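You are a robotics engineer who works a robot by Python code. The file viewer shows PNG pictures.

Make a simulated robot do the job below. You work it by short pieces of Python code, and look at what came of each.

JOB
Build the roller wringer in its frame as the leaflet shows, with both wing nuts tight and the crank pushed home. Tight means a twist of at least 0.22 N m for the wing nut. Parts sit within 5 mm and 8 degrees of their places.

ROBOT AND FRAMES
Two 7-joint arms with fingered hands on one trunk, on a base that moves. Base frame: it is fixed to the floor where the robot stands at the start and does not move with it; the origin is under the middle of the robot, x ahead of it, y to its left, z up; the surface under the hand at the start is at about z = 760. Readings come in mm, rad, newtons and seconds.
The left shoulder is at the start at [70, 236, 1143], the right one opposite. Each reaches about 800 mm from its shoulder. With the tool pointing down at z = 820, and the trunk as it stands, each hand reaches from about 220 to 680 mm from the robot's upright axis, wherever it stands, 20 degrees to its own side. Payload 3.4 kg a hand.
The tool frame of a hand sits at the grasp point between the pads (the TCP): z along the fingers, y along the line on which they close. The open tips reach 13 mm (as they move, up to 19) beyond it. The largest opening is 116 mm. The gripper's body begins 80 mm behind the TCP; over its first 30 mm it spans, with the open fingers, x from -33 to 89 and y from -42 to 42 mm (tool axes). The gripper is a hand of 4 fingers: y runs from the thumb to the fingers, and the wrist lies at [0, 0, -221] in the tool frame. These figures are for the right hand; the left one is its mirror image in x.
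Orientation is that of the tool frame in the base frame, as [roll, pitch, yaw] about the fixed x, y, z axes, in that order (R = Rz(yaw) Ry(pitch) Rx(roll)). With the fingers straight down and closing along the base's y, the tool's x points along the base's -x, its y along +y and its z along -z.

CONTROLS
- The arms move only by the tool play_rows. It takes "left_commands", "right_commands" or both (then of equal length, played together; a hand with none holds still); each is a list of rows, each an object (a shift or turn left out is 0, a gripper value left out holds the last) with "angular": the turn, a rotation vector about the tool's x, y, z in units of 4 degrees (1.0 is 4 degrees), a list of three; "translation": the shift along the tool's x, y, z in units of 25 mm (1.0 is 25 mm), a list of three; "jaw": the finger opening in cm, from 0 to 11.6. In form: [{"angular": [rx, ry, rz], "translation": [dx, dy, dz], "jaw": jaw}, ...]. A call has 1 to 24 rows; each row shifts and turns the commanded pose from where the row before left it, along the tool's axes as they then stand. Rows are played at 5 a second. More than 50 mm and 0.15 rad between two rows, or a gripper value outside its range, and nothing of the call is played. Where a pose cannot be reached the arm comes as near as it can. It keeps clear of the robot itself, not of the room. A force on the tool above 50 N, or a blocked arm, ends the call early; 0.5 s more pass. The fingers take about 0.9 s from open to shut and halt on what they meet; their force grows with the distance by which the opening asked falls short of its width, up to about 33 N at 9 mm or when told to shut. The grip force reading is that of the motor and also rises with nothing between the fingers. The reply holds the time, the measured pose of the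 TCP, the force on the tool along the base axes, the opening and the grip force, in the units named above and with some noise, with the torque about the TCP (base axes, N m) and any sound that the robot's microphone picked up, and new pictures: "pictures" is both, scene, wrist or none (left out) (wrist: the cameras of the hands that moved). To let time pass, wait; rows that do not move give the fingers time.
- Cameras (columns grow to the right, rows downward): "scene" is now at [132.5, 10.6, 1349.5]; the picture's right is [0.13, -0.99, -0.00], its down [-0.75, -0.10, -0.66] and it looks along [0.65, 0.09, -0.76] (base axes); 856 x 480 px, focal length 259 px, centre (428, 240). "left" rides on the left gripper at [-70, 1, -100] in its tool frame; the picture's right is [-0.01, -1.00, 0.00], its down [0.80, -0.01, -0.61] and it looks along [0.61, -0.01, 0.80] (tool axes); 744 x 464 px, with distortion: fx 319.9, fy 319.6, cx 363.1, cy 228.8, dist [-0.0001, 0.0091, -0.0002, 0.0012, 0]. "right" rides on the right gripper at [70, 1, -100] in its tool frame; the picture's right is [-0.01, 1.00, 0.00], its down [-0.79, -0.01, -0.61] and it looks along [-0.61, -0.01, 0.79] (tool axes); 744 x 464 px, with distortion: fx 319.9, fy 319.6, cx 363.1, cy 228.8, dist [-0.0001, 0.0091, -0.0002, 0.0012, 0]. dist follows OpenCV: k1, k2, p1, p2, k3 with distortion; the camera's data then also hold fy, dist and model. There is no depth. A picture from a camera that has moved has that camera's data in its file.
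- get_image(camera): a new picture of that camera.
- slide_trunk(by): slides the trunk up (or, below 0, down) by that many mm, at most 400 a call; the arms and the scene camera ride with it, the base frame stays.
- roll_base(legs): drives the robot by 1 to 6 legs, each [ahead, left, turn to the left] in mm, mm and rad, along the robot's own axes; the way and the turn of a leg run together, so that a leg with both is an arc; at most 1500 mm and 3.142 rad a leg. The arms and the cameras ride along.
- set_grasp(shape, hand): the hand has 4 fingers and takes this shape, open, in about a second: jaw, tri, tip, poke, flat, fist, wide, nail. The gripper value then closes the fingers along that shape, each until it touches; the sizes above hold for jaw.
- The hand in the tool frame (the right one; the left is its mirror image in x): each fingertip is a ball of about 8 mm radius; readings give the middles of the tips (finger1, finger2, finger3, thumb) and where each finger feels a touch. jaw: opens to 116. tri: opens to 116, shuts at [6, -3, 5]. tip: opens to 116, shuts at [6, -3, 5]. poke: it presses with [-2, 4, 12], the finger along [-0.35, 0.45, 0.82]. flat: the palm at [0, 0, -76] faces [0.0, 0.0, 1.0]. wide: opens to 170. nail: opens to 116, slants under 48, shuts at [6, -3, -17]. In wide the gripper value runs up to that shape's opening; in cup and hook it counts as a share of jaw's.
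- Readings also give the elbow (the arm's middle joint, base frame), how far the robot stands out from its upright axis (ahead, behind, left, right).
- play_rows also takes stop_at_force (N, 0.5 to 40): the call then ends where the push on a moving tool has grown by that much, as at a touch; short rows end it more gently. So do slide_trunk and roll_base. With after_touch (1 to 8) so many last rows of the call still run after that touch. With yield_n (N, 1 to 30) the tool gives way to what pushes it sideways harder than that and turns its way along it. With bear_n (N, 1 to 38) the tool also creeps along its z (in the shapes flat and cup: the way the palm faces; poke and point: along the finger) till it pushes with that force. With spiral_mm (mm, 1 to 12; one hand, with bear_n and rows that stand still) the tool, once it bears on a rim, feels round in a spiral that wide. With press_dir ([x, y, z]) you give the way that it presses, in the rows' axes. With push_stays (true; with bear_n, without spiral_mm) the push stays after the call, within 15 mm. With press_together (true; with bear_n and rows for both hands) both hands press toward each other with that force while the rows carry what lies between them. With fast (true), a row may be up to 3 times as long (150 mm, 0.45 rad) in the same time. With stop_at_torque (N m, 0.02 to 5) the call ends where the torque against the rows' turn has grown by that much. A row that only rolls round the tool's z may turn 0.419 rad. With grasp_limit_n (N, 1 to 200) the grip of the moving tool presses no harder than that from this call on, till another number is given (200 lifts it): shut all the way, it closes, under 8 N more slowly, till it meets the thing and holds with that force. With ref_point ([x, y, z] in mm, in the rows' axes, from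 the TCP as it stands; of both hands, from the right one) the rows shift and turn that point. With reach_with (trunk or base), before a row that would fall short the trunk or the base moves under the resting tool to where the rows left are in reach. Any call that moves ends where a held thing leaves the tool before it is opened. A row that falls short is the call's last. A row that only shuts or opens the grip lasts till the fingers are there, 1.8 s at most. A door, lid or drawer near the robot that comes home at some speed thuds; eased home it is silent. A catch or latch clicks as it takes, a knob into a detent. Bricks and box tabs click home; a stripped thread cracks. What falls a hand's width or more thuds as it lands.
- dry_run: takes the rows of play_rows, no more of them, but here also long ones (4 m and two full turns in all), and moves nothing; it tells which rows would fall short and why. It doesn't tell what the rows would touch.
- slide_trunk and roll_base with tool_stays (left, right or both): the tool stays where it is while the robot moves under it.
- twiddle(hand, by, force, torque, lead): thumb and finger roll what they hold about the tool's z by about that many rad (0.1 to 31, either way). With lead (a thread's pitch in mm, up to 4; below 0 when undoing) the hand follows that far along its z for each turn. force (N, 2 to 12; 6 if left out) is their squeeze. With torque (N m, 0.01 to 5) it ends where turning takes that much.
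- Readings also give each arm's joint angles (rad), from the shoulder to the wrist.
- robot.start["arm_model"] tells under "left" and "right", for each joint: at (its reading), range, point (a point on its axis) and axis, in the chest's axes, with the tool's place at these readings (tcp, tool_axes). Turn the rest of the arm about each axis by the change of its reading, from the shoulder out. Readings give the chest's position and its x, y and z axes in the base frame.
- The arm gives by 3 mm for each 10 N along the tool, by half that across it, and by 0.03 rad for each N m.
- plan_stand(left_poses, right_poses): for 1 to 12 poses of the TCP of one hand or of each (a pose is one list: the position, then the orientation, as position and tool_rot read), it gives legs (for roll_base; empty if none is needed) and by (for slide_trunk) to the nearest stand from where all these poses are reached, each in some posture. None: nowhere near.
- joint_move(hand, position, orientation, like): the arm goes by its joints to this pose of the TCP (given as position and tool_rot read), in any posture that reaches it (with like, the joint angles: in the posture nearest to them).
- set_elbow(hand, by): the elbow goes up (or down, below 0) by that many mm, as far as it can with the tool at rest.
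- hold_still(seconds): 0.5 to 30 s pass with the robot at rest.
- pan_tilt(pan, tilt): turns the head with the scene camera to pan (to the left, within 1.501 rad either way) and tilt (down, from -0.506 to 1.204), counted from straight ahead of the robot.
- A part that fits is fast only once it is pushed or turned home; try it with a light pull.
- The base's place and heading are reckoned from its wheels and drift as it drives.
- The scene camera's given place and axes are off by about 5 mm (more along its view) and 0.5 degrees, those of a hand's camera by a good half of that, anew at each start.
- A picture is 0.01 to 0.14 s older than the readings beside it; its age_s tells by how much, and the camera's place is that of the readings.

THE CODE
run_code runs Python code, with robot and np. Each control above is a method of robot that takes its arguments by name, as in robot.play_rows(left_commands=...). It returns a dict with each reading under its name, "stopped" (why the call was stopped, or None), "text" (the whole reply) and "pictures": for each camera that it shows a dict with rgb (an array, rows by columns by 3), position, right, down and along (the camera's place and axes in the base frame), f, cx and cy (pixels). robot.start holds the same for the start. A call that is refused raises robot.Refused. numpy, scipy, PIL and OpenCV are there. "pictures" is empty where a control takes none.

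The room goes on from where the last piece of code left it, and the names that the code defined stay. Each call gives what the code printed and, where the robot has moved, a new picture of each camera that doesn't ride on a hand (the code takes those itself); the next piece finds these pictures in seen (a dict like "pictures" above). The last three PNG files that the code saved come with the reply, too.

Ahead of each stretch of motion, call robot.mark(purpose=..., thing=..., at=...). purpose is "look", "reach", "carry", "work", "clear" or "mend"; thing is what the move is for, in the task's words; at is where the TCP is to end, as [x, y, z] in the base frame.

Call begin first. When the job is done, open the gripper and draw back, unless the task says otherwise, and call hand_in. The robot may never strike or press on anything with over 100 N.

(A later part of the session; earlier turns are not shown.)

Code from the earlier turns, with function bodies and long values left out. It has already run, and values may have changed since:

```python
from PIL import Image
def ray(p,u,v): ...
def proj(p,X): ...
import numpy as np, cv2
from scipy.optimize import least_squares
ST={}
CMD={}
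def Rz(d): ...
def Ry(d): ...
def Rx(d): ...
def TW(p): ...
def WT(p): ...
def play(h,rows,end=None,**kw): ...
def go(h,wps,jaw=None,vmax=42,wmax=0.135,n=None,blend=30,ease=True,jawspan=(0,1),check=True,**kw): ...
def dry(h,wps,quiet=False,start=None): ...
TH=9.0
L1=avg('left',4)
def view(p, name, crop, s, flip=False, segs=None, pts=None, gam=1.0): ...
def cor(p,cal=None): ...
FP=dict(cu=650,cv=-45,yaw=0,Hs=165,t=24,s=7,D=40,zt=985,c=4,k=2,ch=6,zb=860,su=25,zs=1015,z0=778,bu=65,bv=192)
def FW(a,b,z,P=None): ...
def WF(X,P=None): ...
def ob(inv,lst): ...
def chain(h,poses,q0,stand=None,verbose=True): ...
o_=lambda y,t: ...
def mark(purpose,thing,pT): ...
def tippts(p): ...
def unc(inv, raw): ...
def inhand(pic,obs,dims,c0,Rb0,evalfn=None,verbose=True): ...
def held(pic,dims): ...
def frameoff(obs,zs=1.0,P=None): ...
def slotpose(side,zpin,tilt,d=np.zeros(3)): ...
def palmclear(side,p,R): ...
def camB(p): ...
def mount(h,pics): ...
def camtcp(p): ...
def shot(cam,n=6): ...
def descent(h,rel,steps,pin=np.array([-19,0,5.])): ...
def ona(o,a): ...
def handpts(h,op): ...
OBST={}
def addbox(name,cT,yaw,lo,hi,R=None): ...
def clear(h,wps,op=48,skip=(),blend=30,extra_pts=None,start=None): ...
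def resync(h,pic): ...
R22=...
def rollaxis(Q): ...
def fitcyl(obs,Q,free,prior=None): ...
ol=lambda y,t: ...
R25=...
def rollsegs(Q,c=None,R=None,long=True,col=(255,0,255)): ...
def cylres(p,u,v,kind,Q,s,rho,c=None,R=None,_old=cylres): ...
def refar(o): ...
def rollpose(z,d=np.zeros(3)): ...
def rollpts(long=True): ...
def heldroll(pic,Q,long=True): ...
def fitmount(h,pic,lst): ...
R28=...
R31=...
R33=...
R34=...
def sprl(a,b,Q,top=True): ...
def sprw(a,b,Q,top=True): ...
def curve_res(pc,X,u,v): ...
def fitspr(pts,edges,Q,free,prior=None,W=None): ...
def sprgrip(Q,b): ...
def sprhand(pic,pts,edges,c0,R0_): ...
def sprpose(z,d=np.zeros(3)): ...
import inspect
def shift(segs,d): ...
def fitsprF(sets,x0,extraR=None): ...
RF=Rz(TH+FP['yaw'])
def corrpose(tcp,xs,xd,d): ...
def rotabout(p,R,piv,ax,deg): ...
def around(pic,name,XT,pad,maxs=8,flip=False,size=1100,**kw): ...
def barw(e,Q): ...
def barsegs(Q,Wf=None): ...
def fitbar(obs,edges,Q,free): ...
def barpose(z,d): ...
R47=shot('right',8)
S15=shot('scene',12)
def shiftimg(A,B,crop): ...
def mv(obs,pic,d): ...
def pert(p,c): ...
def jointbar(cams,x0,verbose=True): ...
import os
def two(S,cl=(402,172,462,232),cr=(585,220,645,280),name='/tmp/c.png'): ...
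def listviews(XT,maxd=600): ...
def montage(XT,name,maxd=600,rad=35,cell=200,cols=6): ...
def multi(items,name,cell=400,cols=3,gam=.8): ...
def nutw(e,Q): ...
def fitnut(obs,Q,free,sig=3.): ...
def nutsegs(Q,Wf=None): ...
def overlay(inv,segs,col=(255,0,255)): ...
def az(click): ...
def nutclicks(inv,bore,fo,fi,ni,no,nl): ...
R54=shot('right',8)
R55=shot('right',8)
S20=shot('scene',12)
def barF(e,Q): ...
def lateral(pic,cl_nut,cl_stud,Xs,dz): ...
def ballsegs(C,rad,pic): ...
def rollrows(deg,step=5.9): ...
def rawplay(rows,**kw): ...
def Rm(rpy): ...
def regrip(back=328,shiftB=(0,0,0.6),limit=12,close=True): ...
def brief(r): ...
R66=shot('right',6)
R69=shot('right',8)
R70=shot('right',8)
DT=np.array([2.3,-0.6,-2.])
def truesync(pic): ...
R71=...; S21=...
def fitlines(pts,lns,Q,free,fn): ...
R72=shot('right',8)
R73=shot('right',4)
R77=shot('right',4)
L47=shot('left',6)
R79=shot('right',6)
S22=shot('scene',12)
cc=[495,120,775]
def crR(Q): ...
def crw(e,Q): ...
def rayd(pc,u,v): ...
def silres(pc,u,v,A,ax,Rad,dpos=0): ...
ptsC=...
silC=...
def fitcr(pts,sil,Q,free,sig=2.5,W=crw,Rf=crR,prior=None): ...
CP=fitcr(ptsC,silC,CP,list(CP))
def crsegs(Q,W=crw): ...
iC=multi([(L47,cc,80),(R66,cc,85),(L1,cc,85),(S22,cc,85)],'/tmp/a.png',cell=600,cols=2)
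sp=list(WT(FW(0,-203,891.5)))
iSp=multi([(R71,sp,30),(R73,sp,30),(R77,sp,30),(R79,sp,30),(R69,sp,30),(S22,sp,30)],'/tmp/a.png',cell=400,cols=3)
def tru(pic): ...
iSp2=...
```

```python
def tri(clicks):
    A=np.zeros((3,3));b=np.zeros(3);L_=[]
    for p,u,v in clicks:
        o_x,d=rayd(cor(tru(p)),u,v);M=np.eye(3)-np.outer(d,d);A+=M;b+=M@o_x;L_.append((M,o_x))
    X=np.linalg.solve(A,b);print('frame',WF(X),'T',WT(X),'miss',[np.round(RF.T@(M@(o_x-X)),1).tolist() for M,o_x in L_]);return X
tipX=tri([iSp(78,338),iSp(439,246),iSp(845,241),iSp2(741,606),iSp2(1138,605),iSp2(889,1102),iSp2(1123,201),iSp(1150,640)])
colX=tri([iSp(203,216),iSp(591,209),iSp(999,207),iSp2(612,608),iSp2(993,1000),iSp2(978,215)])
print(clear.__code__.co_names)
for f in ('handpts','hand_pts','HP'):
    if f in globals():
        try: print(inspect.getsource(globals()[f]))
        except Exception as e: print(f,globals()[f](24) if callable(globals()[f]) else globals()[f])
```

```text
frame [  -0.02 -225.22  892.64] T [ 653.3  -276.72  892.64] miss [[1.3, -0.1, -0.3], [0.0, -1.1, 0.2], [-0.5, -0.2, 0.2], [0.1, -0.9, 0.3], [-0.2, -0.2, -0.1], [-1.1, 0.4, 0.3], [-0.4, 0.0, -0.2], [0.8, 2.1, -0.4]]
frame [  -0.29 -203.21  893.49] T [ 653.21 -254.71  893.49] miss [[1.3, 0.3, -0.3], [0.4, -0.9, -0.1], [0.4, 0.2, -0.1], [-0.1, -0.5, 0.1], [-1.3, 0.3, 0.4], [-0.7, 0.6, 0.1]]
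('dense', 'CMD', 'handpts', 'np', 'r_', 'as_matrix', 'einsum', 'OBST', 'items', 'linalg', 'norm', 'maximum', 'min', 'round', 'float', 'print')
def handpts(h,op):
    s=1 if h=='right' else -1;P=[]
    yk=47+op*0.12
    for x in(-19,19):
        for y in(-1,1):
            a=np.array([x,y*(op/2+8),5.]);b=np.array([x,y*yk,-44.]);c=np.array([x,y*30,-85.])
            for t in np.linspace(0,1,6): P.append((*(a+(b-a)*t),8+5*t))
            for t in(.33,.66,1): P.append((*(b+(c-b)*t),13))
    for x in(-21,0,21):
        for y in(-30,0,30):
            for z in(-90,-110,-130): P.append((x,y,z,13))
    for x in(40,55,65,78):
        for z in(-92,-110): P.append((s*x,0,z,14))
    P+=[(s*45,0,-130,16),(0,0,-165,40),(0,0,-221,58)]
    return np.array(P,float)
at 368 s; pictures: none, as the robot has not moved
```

```python
def handview(S,Rp,name,lo,hi):
    pt,Rt=tru(Rp)['tcp'];C_=[pt+Rt@np.array([x,y,z]) for x in (lo[0],hi[0]) for y in (lo[1],hi[1]) for z in (lo[2],hi[2])]
    sg=[(C_[i],C_[j]) for i in range(8) for j in range(i) if bin(i^j).count('1')==1]
    q=proj(cor(S),pt+Rt@np.array([0,0,-100.]))[0].astype(int);x0,y0=max(0,q[0]-75),max(0,q[1]-70)
    view(cor(S),name,(int(x0),int(y0),int(x0+150),int(y0+140)),4,False,segs=sg,gam=.7);return Image.open(name).copy()
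lo,hi=(-52,-15,-145),(-28,15,-105)
ims=[handview(S,Rp,'/tmp/t.png',lo,hi) for S,Rp in ((S15,R47),(S22,R79),(S21,R71),(S20,R55))];os.remove('/tmp/t.png')
im=Image.new('RGB',(1200,1120));[im.paste(t,(600*(i%2),560*(i//2))) for i,t in enumerate(ims)];im.save('/tmp/a.png')
```

```text
at 368 s; pictures: a.png
```

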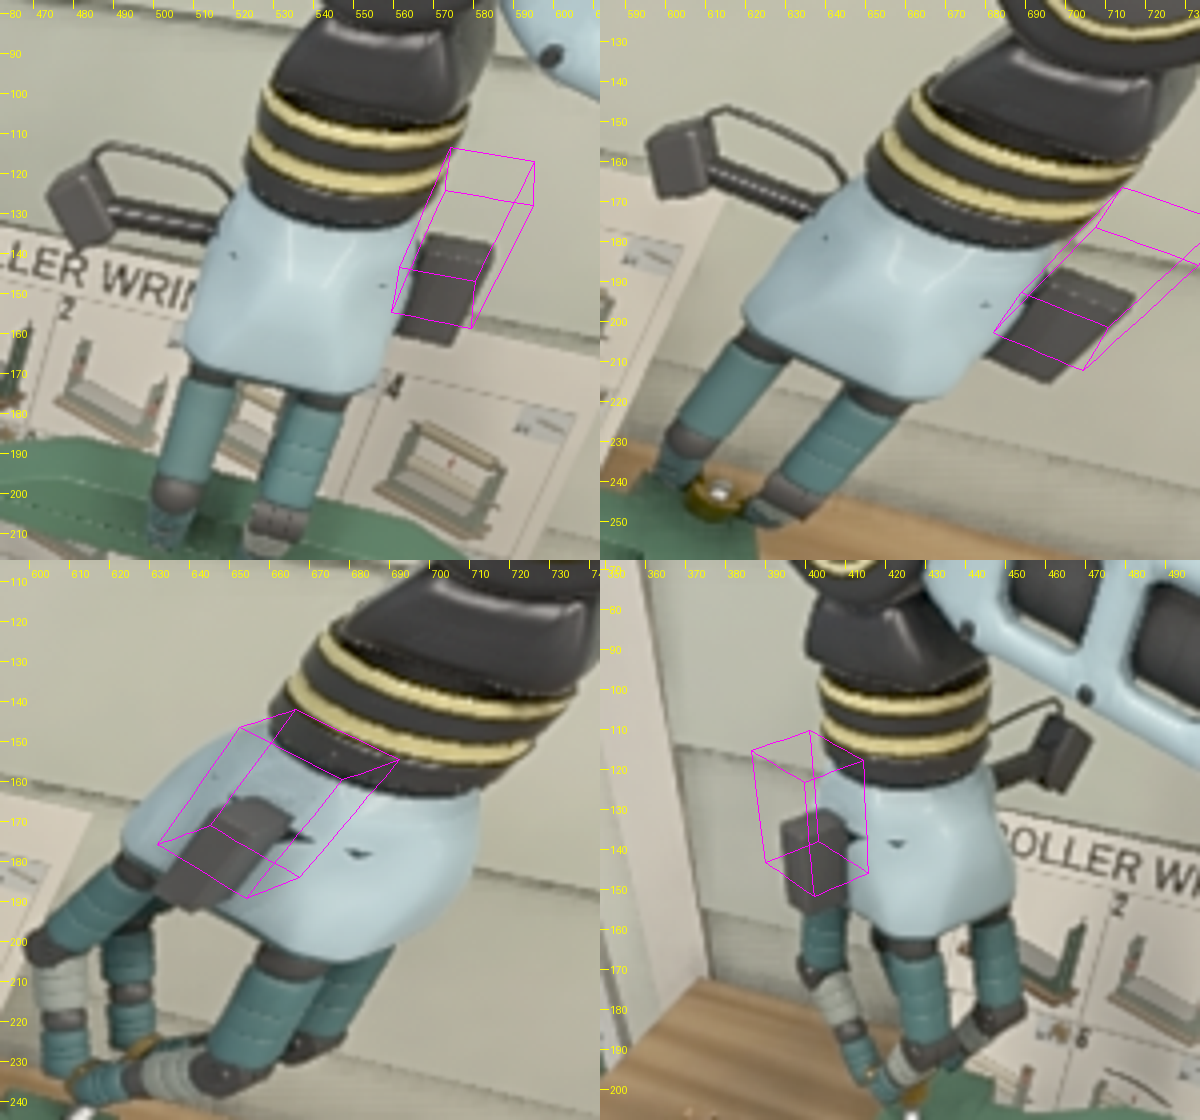

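```python
_hp=handpts
def handpts(h,op): return np.r_[_hp(h,op),[[-40*(1 if h=='right' else -1),0,z,9] for z in (-99,-109,-118)]]
addbox('nutR',list(WT(FW(20.9,-163.75,1006))),0,[-23,-23,0],[23,23,26])
p0,R0_=truesync(R79)
Rc=o_(CP['yaw'],4);gC=crw((-52,-CP['Rr'],0),CP);gC[2]=774.3
Pg=(gC-Rc@np.array([0,0,5.]),Rc);print(WT(Pg[0]),Rc[:,2])
wps=[(p0+[0,0,42],R0_),(TW([560,-130,1066]),o_(-70,0)),(TW([470,40,950]),o_(-12,3)),(Pg[0]+[0,0,62],Rc)]
print(dry('right',wps)[:20]);clear('right',wps,op=44,skip=('nutR','studR'))
hub_t=np.array([np.r_[Rc.T@(crw(e_,CP)-Pg[0]),r_] for e_,r_ in [((14,0,0),14),((3,0,0),14),((4,-30,0),10),((4,-50,0),10),((4,-70,0),10),((4,-95,0),11),((-30,-95,0),12),((-72,-95,0),12)]])
Rf_=o_(90+FP['yaw'],4);fin=FW(95,-224.2-52,892.7)-Rf_@np.array([0,0,5.])
w2=[(Pg[0]+[0,0,70],Rc),(TW([478,-150,915]),o_(35,4)),(TW([540,-385,915]),o_(78,4)),(fin+RF@np.array([-95,-56,2]),Rf_),(fin+RF@np.array([0,-27,0]),Rf_)]
clear('right',w2,op=24,extra_pts=hub_t,start=Pg)
arc=[(FW(95*np.cos(a),-276.2,892.7-95*np.sin(a))-Rf_@np.array([0,0,5.]),Rf_) for a in np.radians([0,30,60,90])]
clear('right',arc,op=24,start=w2[-1])
chain('right',[('w',WT(a),b) for a,b in wps[1:]+[Pg]+w2+arc],ST['right_joint angles']);print(OBST['shaft'])
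```

```text
[465.53  66.05 779.29] [ 0.07  0.01 -1.  ]
19 every row is in reach
right fingertips at the last pose, as now bent (base frame): [[437.0, 144.0, 833.0], [474.0, 154.0, 837.0], [477.0, 141.0, 837.0], [441.0, 132.0, 832.0]]
every row is in reac
clear {'postR': 24.3, 'barhump': 26.3, 'barflat': 10.9, 'plateR': 11.0}
clear {'table': 1.5, 'rack': 42.1, 'shaft': 1.2}
clear {'table': 28.6, 'shaft': 13.0}
w          err 0.0 [ 1.68  0.84 -1.21  2.11  1.87 -1.9   1.24] elbow [ 541. -414. 1178.]
w          err 0.0 [ 1.56  0.2  -1.49  1.97  1.55 -1.68  0.67] elbow [ 571. -241. 1145.]
w          err 0.0 [ 1.42  0.1  -1.72  1.85  1.32 -1.48  0.43] elbow [ 561. -216. 1101.]
w          err 0.0 [ 1.33  0.08 -1.83  1.77  1.21 -1.38  0.41] elbow [ 554. -212. 1072.]
w          err 0.0 [ 1.43  0.1  -1.71  1.86  1.33 -1.5   0.43] elbow [ 562. -216. 1104.]
w          err 25.0 [ 2.36  0.72 -2.35  2.48  1.77 -1.02 -0.44] elbow [ 505. -403. 1286.]
w          err 0.0 [ 1.99  2.05 -1.95  2.4   1.49 -1.66 -2.29] elbow [ 280. -556. 1095.]
w          err 0.0 [ 1.94  1.61 -2.02  1.95  1.59 -1.47 -2.54] elbow [ 388. -547. 1140.]
w          err 0.0 [ 1.83  1.23 -1.99  1.52  1.73 -1.37 -2.62] elbow [ 476. -497. 1165.]
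w          err 0.0 [ 1.82  1.18 -1.99  1.54  1.73 -1.35 -2.55] elbow [ 486. -488. 1167.]
w          err 0.0 [ 1.75  1.19 -2.03  1.58  1.7  -1.24 -2.53] elbow [ 484. -490. 1155.]
w          err 0.0 [ 1.7   1.27 -2.07  1.71  1.61 -1.15 -2.45] elbow [ 468. -504. 1146.]
w          err 0.0 [ 1.7   1.39 -2.1   1.91  1.5  -1.13 -2.36] elbow [ 439. -523. 1141.]
(array([655.2 ,  51.62,   0.  ]), array([[ 0.99, -0.15,  0.  ],
       [ 0.15,  0.99,  0.  ],
       [ 0.  ,  0.  ,  1.  ]]), array([  -9., -222.,  882.]), array([   9., -164.,  900.]))
at 368 s; pictures: scene
```

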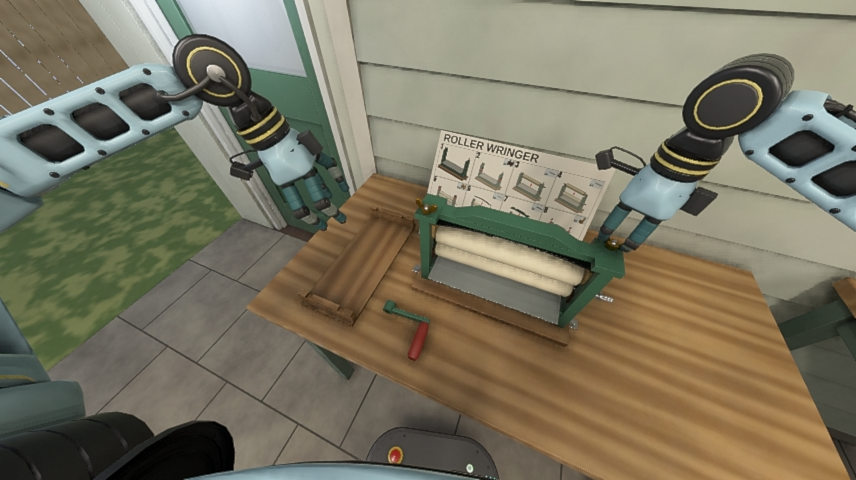

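```python
mark('clear','wing nut',WT(p0)+[0,0,42])
r=play('right',[{'jaw':2.4}],CMD['right'],grasp_limit_n=200)
R80=shot('right',4);p0,R0_=truesync(R80)
wps[0]=(p0+[0,0,42],R0_)
mark('reach','crank',WT(wps[-1][0]))
r=go('right',wps,jaw=5.0,jawspan=(0.2,0.7))
R81=shot('right',8);L48=shot('left',6)
view(R80,'/tmp/c.png',(292,120,432,290),4,True,gam=.8)
T81=tru(R81)
iR81=unc(view(cor(T81),'/tmp/a.png',(282,40,602,300),3.5,True,segs=crsegs(CP),gam=.8),T81)
print(WT(T81['tcp'][0]))
```

```text
> right joints allow a turn about the tool's z of: [1.396, -4.538]
right T [ 673.69 -218.05 1028.84] z [0.001, -0.003, -1.0] y [0.897, -0.442, 0.003] F [ 0.58 -0.19 -0.9 ] M [-0.02, -0.01, 0.0] open 23.5 gf 0.0 q [1.625, 1.045, -1.312, 1.845, 1.681, -1.859, 1.541] t 369.6
  > right joints allow a turn about the tool's z of: [2.618, -3.316]
right T [469.38  66.51 841.24] z [0.069, -0.001, -0.998] y [-0.046, 0.999, -0.005] F [ 0.85  0.27 -0.3 ] M [0.0, 0.0, -0.01] open 49.9 gf 0.1 q [1.494, 0.096, -1.759, 1.852, 1.379, -1.436, 0.429] t 374.7
[469.37  67.16 840.94]
at 375 s; pictures: scene, c.png, a.png
```

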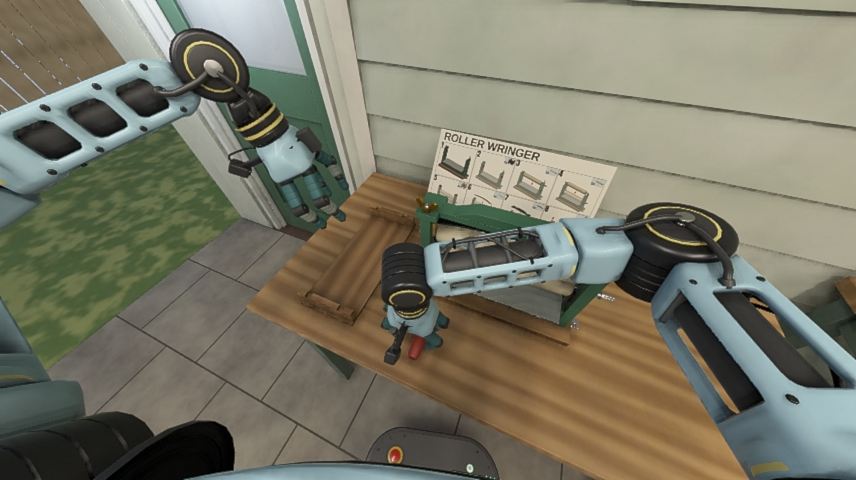

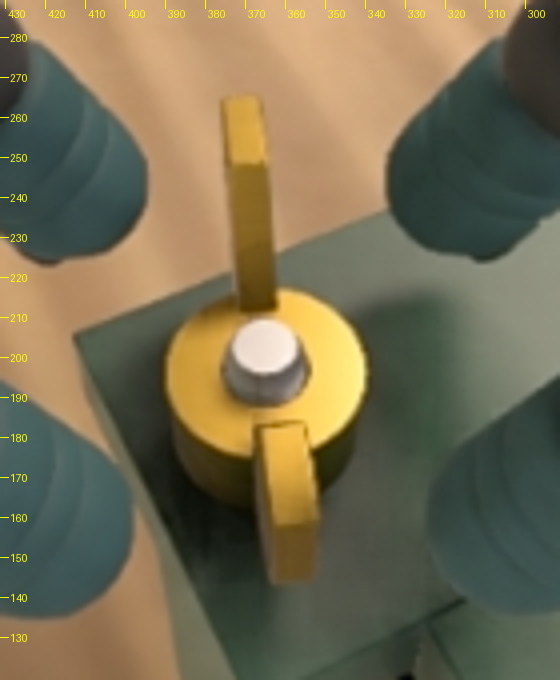

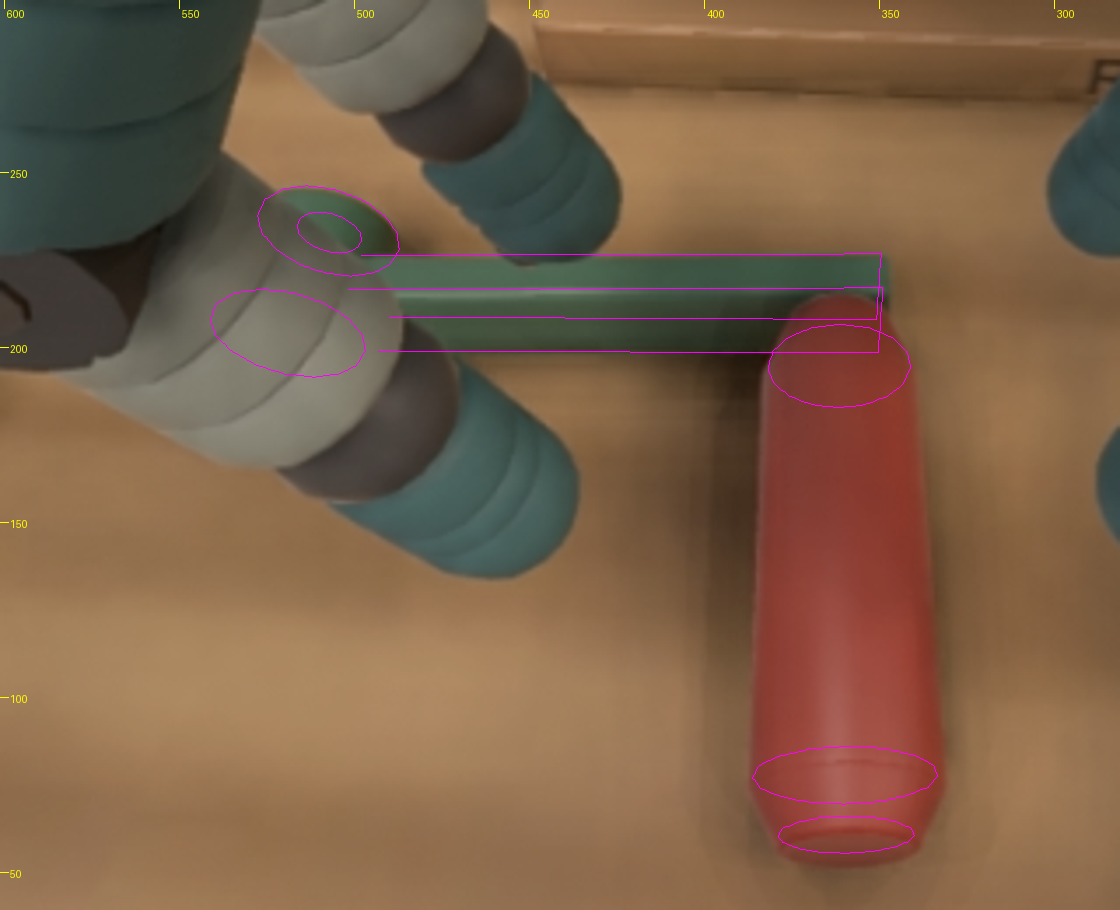

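```python
pts81=ob(iR81,[(849,847,'(-Lg,-Rr,0)'),(888,256,'(t,-r1,n1)'),(890,290,'(0,-r1,n1)')])
sil81=ob(iR81,[(x,y,'g') for x,y in [(762,400),(757,600),(750,780),(916,400),(931,600),(945,780)]]+[(398,243,'h')])
CP2=fitcr(ptsC+pts81,silC+sil81,CP,[k for k in CP],prior={'n1':(9,.3),'n0':(9,.3)});print(fitcr.d)
CP3=fitcr(pts81,sil81,CP2,['u','v','yaw'],sig=.05)
truesync(R81)
Rc=o_(CP3['yaw'],4);gC=crw((-52,-CP3['Rr'],0),CP3);gC[2]=774.5
Pg=(gC-Rc@np.array([0,0,5.]),Rc);print(WT(Pg[0]))
mark('reach','crank',WT(Pg[0]))
r=go('right',[Pg],jaw=3.8,vmax=18)
R82=shot('right',8);T82=tru(R82)
iR82=unc(view(cor(T82),'/tmp/a.png',(262,30,522,360),3,True,segs=crsegs(CP3),gam=.8),T82)
print(WT(T82['tcp'][0]))
```

```text
{'u': 512.61, 'v': 162.9, 'z': 775.88, 'yaw': 2.73, 'pit': 0.84, 'rol': 0.38, 'Lh': 21.02, 'Rh': 12.57, 't': 7.73, 'r0': 12.0, 'r1': 102.63, 'n0': 8.93, 'n1': 9.08, 'Rr': 94.47, 'Rg': 12.36, 'Lg': 81.94, 'xo': -2.0} rms 0.32 max 0.9
[[ 1.33 -0.69 -1.93]
 [ 0.62  2.83  0.08]
 [-0.12 -0.44 -1.06]
 [-0.09 -0.52  1.01]
 [-1.99 -0.57  2.38]]
{'u': 511.27, 'v': 162.79, 'yaw': 2.9} rms 0.75 max 1.4
[463.76  65.79 779.49]
  > right joints allow a turn about the tool's z of: [3.316, -3.491]
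right T [464.53  64.64 778.74] z [0.07, 0.008, -0.998] y [-0.045, 0.999, 0.005] F [ 0.5   0.63 -1.  ] M [0.01, -0.0, -0.01] open 38.5 gf 0.1 q [1.388, 0.072, -1.868, 1.792, 1.246, -1.34, 0.445] t 376.4
[465.37  65.62 779.14]
at 376 s; pictures: scene, a.png
```

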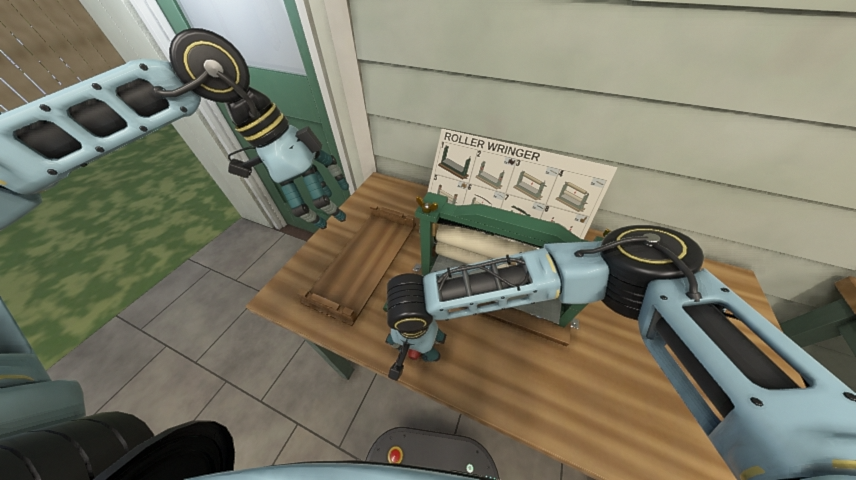

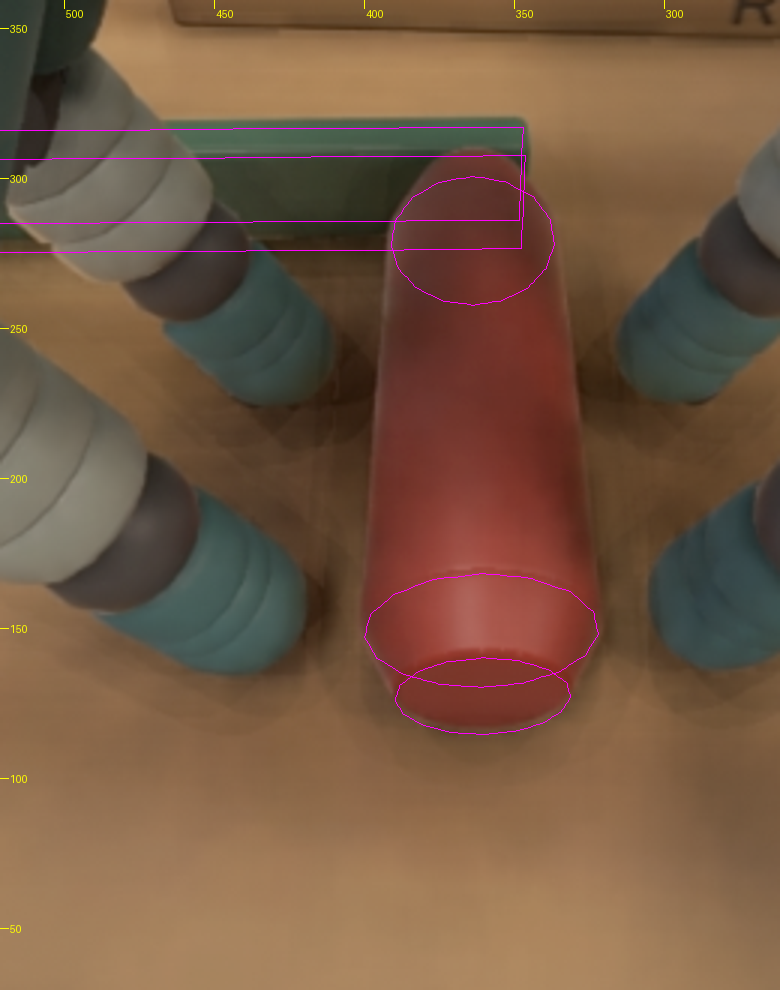

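```python
p0,R0_=truesync(R82)
mark('carry','crank',WT(p0)+[0,0,70])
p1=p0+TW([2,0,0])
r=play('right',[{'translation':[float(x) for x in R0_.T@(p1-p0)/25],'jaw':3.3},{'jaw':1.4}],(p1,R0_),grasp_limit_n=200)
R83a=shot('right',4)
r=go('right',[(p1+[0,0,65],R0_)],vmax=18)
R83=shot('right',8);T83=tru(R83);L49=shot('left',8);S23=shot('scene',10)
iR83=view(T83,'/tmp/a.png',(302,100,502,340),4.5,True,gam=.8)
view(R83a,'/tmp/b.png',(302,100,502,340),3,True,gam=.8)
iL49=multi([(L49,[495,120,840],80),(S23,[495,120,840],80)],'/tmp/c.png',cell=600,cols=2)
print(WT(T83['tcp'][0]))
```

```text
> right_touch: [[18.6, 13.9, 2.8], [-18.0, 12.9, 5.6], [-18.2, -13.5, 4.1], [17.5, -12.6, 1.8]]
  > right joints allow a turn about the tool's z of: [3.316, -3.491]
right T [464.68  63.7  778.74] z [0.076, 0.01, -0.997] y [-0.047, 0.999, 0.007] F [0.26 0.36 0.7 ] M [0.1, -0.11, 0.0] open 23.9 gf 33.4 q [1.389, 0.079, -1.868, 1.798, 1.241, -1.34, 0.445] t 377.8
  > right_touch: [[18.4, 13.3, 3.1], [-17.8, 12.4, 4.4], [-18.5, -11.8, 4.5], [18.6, -12.6, 2.4]]
  > right joints allow a turn about the tool's z of: [2.618, -3.316]
right T [465.8   64.34 844.34] z [0.07, 0.006, -0.998] y [-0.045, 0.999, 0.003] F [-0.13 -0.79 -1.8 ] M [-0.0, 0.05, -0.01] open 24.5 gf 32.5 q [1.494, 0.105, -1.751, 1.878, 1.374, -1.443, 0.447] t 379.4
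[465.86  64.56 843.98]
at 379 s; pictures: scene, a.png, b.png, c.png
```

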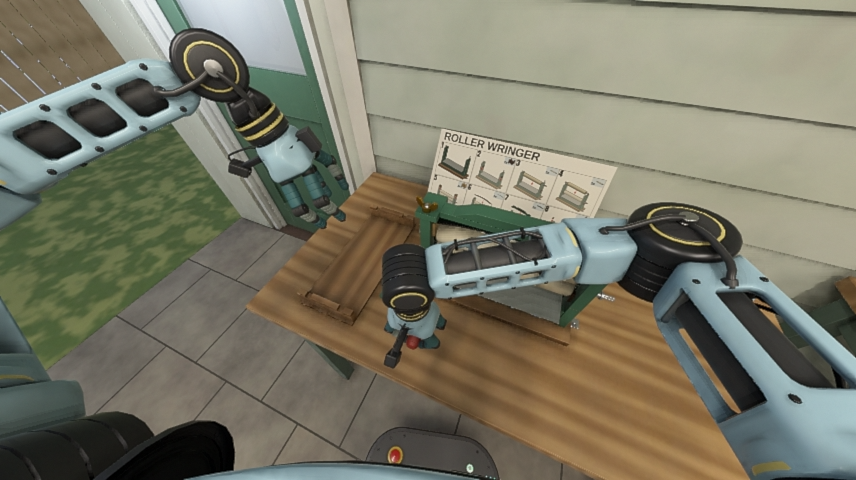

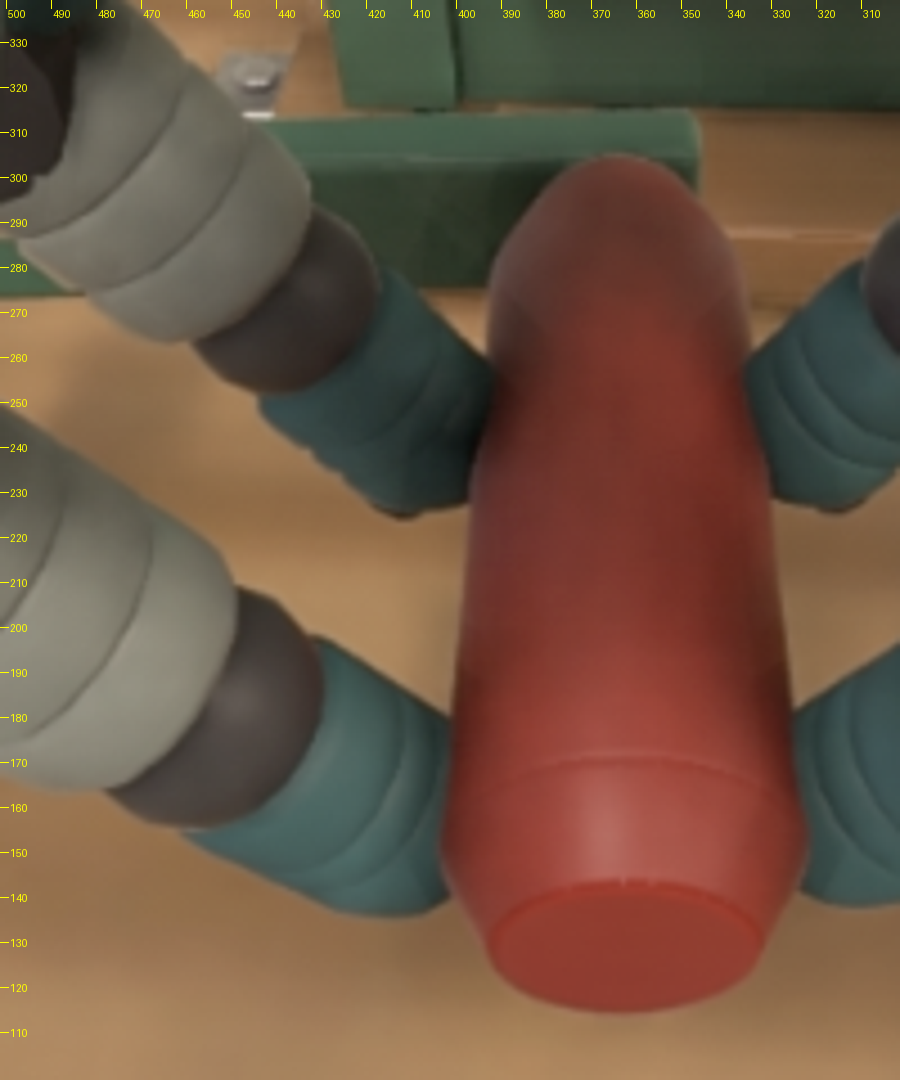

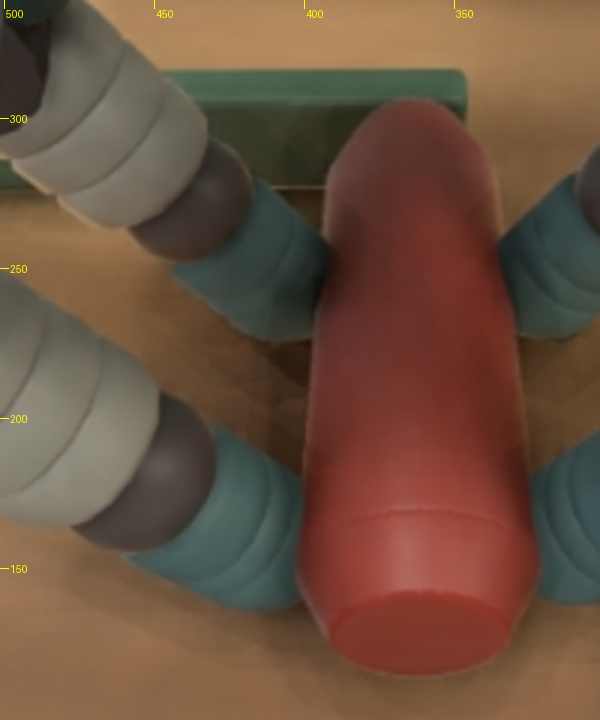

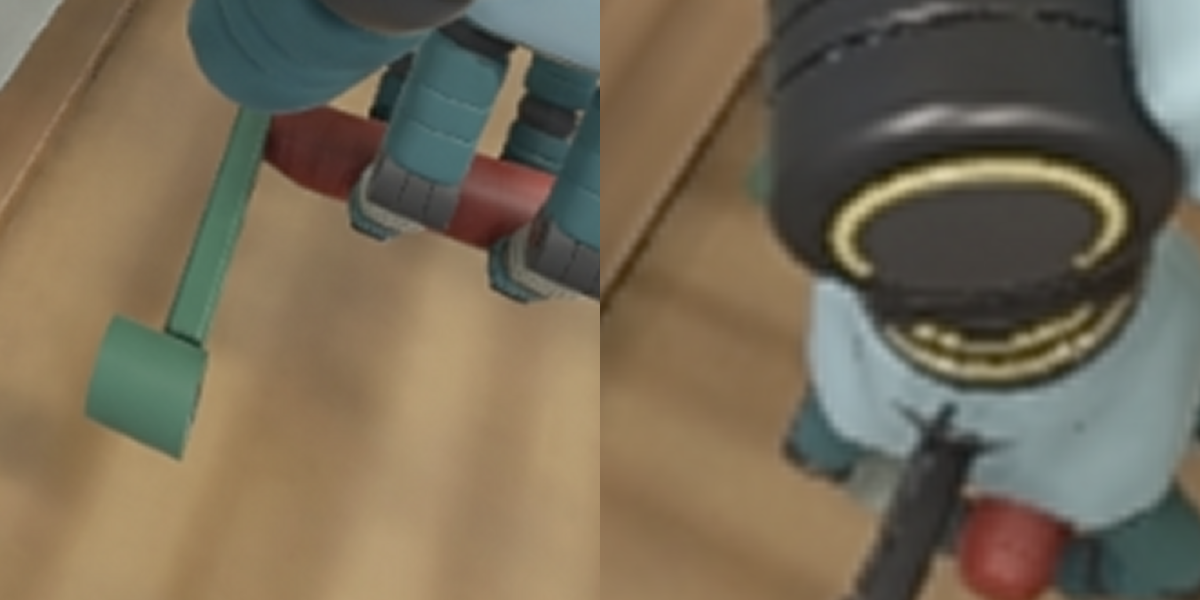

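```python
truesync(R83)
RT_=Rz(TH)
def ob_(yaw,th): return RT_@Ry(th)@RT_.T@o_(yaw,4)
Rf_=o_(90+FP['yaw'],5.5);fin=FW(94.5,-224.2-50,892.9)-Rf_@np.array([0,0,5.])
W_=(fin+RF@np.array([-92,-54,2]),Rf_)
w2=[(TW([505,-90,875]),ob_(30,6)),(TW([532,-235,880]),ob_(55,10)),(TW([560,-375,892]),ob_(78,5)),W_]
clear('right',w2,op=24,extra_pts=hub_t)
t_=dry('right',w2)
chain('right',[('w',WT(a),b) for a,b in w2],ST['right_joint angles'])
```

```text
clear {'postR': 25.4, 'tray': 26.8, 'rack': 43.8, 'rollers': 44.3, 'shaft': 38.6, 'plateR': 22.6}
15 every row is in reach
right fingertips at the last pose, as now bent (base frame): [[693.0, -293.0, 893.0], [687.0, -256.0, 897.0], [721.0, -251.0, 898.0], [727.0, -287.0, 894.0]]
w          err 0.0 [ 1.56  0.78 -1.73  2.29  1.49 -1.4  -0.32] elbow [ 550. -398. 1135.]
w          err 0.0 [ 1.57  1.4  -1.74  2.37  1.6  -1.44 -1.3 ] elbow [ 439. -523. 1136.]
w          err 0.0 [ 1.58  1.83 -1.69  2.26  1.6  -1.5  -2.25] elbow [ 326. -560. 1137.]
w          err 0.0 [ 1.61  1.6  -1.67  1.93  1.63 -1.45 -2.55] elbow [ 389. -546. 1139.]
at 379 s; pictures: scene
```

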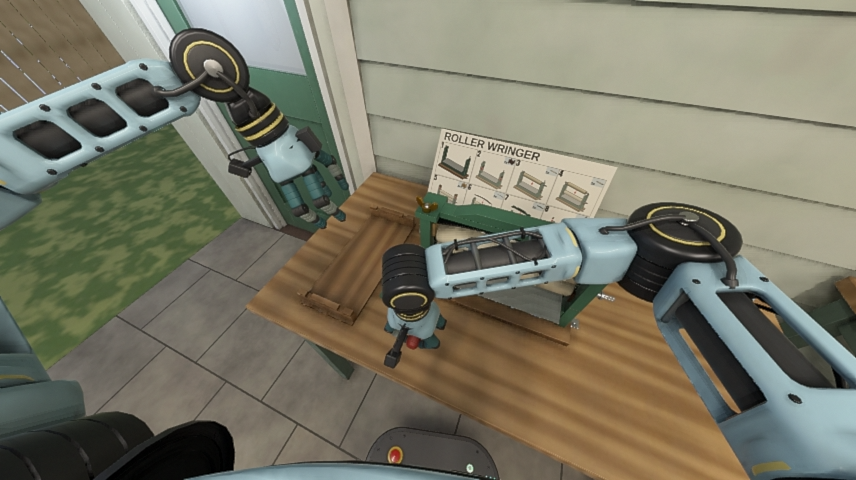

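```python
mark('carry','crank',WT(fin))
r=go('right',w2,vmax=36)
R84=shot('right',10);T84=tru(R84);S24=shot('scene',12)
iR84=view(T84,'/tmp/a.png',(302,100,502,340),4.5,True,gam=.8)
iR84b=view(T84,'/tmp/b.png',(302,300,442,440),7,True,gam=.8)
iS24=view(S24,'/tmp/c.png',(560,270,700,400),7,False,gam=.8)
print(WT(T84['tcp'][0]),WT(W_[0]))
```

```text
> right_touch: [[17.9, 13.3, 3.1], [-17.7, 13.0, 4.7], [-18.8, -11.6, 4.5], [17.0, -12.2, 1.9]]
  > right joints allow a turn about the tool's z of: [5.411, -0.349]
right T [ 653.11 -379.52  899.44] z [0.001, 0.095, -0.995] y [-1.0, 0.01, -0.001] F [ 0.   0.  -1.8] M [-0.04, -0.02, 0.01] open 24.3 gf 32.8 q [1.548, 1.613, -1.607, 1.95, 1.627, -1.457, -2.538] t 384.1
[ 654.57 -377.66  899.41] [ 654.95 -380.2   899.88]
at 384 s; pictures: scene, a.png, b.png, c.png
```

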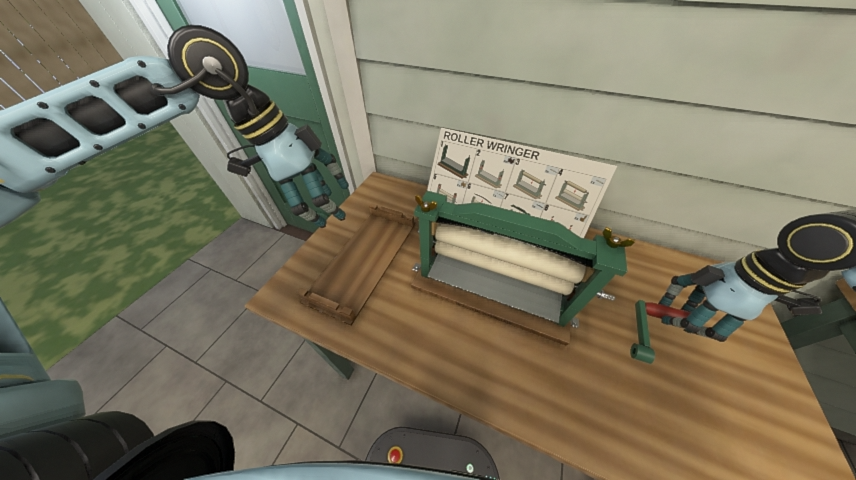

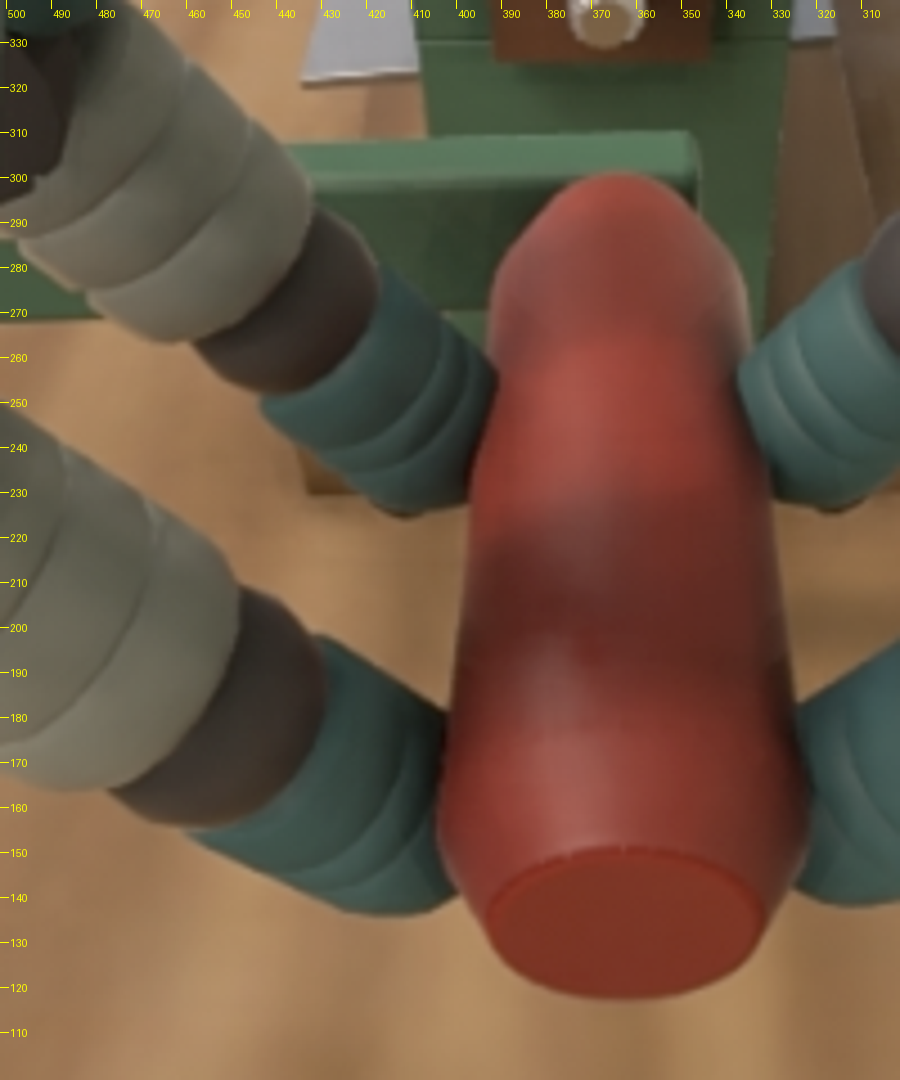

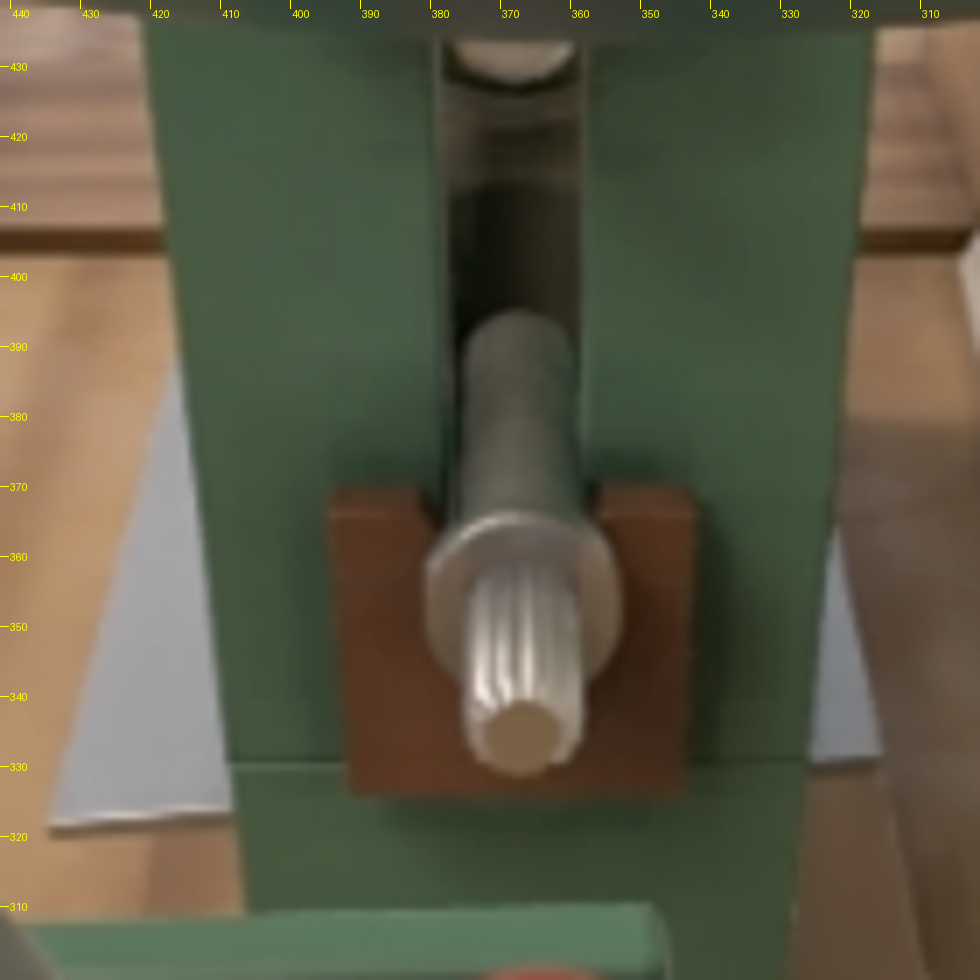

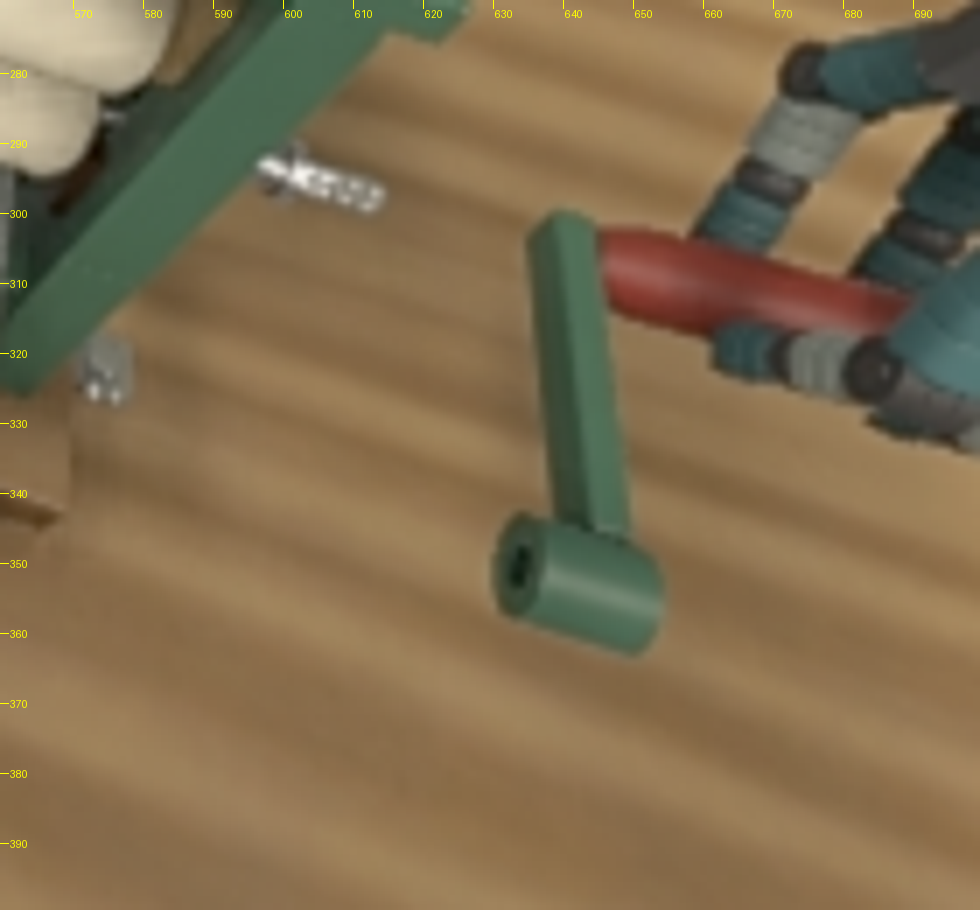

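```python
CP2.update(xo=-2.5,Re=9.3)
def fitins(D_,Q0,tip0,tipsig=1.2,dims=True):
    pics=[];[pics.append(o_x[0]) for k in D_ for o_x in D_[k] if not any(o_x[0] is q for q in pics)]
    ix=lambda p:[p is q for q in pics].index(True);pcs=[cor(q) for q in pics]
    free=['u','v','z','yaw','pit','rol']+(['Rg','Re','Lg','Rr','r1'] if dims else []);nf=len(free);axB=RF@np.array([0,1.,0])
    def f(x):
        P=dict(Q0);P.update(zip(free,x));tip=tip0+x[nf:nf+3];d=x[nf+3:].reshape(-1,3);r=[]
        for p,u,v,e in D_.get('pts',[]): i=ix(p);r+=list(proj(pcs[i],crw(e,P)+d[i])[0]-[u,v])
        for p,u,v,e in D_.get('sil',[]): i=ix(p);r.append(silres(pcs[i],u,v,crw('(Lh/2,0,0)' if e=='h' else '(-Lg/2,-Rr,0)',P),crR(P)[:,0],P['Rh'] if e=='h' else P['Rg'],d[i]))
        for p,u,v,e in D_.get('edge',[]):
            i=ix(p);xx,zz=eval(e,{},dict(P));r.append(curve_res(pcs[i],[crw((xx,yy,zz),P)+d[i] for yy in np.linspace(5,-115,25)],u,v))
        for p,u,v,e in D_.get('circ',[]):
            i=ix(p);xx,yy,rr=eval(e,{},dict(P));r.append(curve_res(pcs[i],[crw((xx,yy+rr*np.cos(a),rr*np.sin(a)),P)+d[i] for a in np.linspace(0,2*np.pi,73)],u,v))
        for p,u,v,e in D_.get('shaft',[]): i=ix(p);r+=list(proj(pcs[i],tip+axB*e+d[i])[0]-[u,v])
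        r+=list(x[nf:nf+3]/tipsig*.4)
        for i,q in enumerate(pics): r+=list(d[i]/(0.02 if q['cam']=='right' else 2.0)*.4)
        if dims: r+=[(P[k]-Q0[k])/s_*.4 for k,s_ in (('Rg',.2),('Re',.5),('Lg',.7),('Rr',.5),('r1',.5))]
        return np.array(r)
    s=least_squares(f,np.r_[[Q0[k] for k in free],np.zeros(3+3*len(pics))],loss='soft_l1',f_scale=.7);P=dict(Q0);P.update(zip(free,[float(x) for x in s.x]));tip=tip0+s.x[nf:nf+3]
    print({k:round(P[k],2) for k in free},'rms',np.sqrt((s.fun**2).mean()).round(2),np.round(s.fun,1).tolist());print('tip',WT(tip),'offs',s.x[nf+3:].reshape(-1,3).round(1).tolist())
    print('bore - tip (a,b,z)',RF.T@(crw('(Lh,0,0)',P)-tip),'axis',RF.T@crR(P)[:,0]);return P,tip
D84=dict(pts=ob(iS24,[(519,566,'(Lh,0,0)'),(555,213,'(t,-r1,n1)'),(590,218,'(0,-r1,n1)')])+ob(iR84,[(694,130,'(t,-r1,n1)')]),
 sil=ob(iR84,[(x,y,'g') for x,y in [(440,790),(461,620),(487,330),(806,790),(781,600),(751,330)]])+ob(iS24,[(560,521,'h'),(635,541,'h'),(530,623,'h'),(622,654,'h'),(670,232,'g'),(830,275,'g'),(660,327,'g'),(705,338,'g')]),
 edge=ob(iR84,[(300,145,'(t,n1)'),(670,130,'(t,n1)'),(330,187,'(0,n1)'),(555,180,'(0,n1)'),(10,321,'(0,-n1)'),(95,319,'(0,-n1)'),(465,309,'(0,-n1)')])+ob(iS24,[(528,260,'(t,-n1)'),(552,500,'(t,-n1)'),(606,300,'(0,n1)'),(629,520,'(0,n1)'),(591,510,'(t,n1)')]),
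 circ=ob(iR84,[(x,y,'(-Lg,-Rr,Re)') for x,y in [(487,918),(765,917),(627,846),(625,1000)]])+ob(iS24,[(665,597,'(xo,0,Rh)'),(492,570,'(Lh,0,Rh)')]),
 shaft=ob(iR84b,[(521,737,0),(524,607,22)])+ob(iS24,[(384,201,0),(292,177,22)]))
Q0=dict(CP2);Q0.update(u=560,v=-328,z=890,yaw=89.5,pit=1,rol=0)
Qi,tipI=fitins(D84,Q0,tipX)
view(cor(T84),'/tmp/a.png',(302,100,502,340),4.5,True,gam=.8,segs=crsegs(Qi))
```

```text
{'u': 560.11, 'v': -324.69, 'z': 891.23, 'yaw': 89.4, 'pit': 4.67, 'rol': -0.71, 'Rg': 12.88, 'Re': 9.22, 'Lg': 82.84, 'Rr': 94.39, 'r1': 102.78} rms 0.66 [-0.4, -0.4, 0.8, -0.8, 0.6, -0.2, 0.2, -0.5, 0.4, -0.3, 0.4, -0.1, -0.3, 0.6, 0.2, 0.6, 0.0, 0.1, 0.3, 0.2, -0.5, -0.7, 1.6, -0.6, 2.9, 2.1, -0.3, -0.4, -1.4, -0.0, 0.0, 0.2, -0.4, -0.5, 0.2, 0.2, -0.3, -0.4, 0.5, -0.2, -0.2, 0.5, 0.4, -0.6, -0.3, -0.1, 0.4, -0.5, 0.2, -0.1, -0.2, 0.1, 0.4, -0.1, 0.0, -0.0, -0.0, 1.0, -0.1, 0.5, -0.1, 0.1]
tip [ 653.8  -277.21  892.  ] offs [[0.6, 2.2, -0.6], [0.0, -0.0, -0.0]]
bore - tip (a,b,z) [-93.24 -27.31  -2.48] axis [ 0.    1.   -0.08]
at 384 s; pictures: a.png
```

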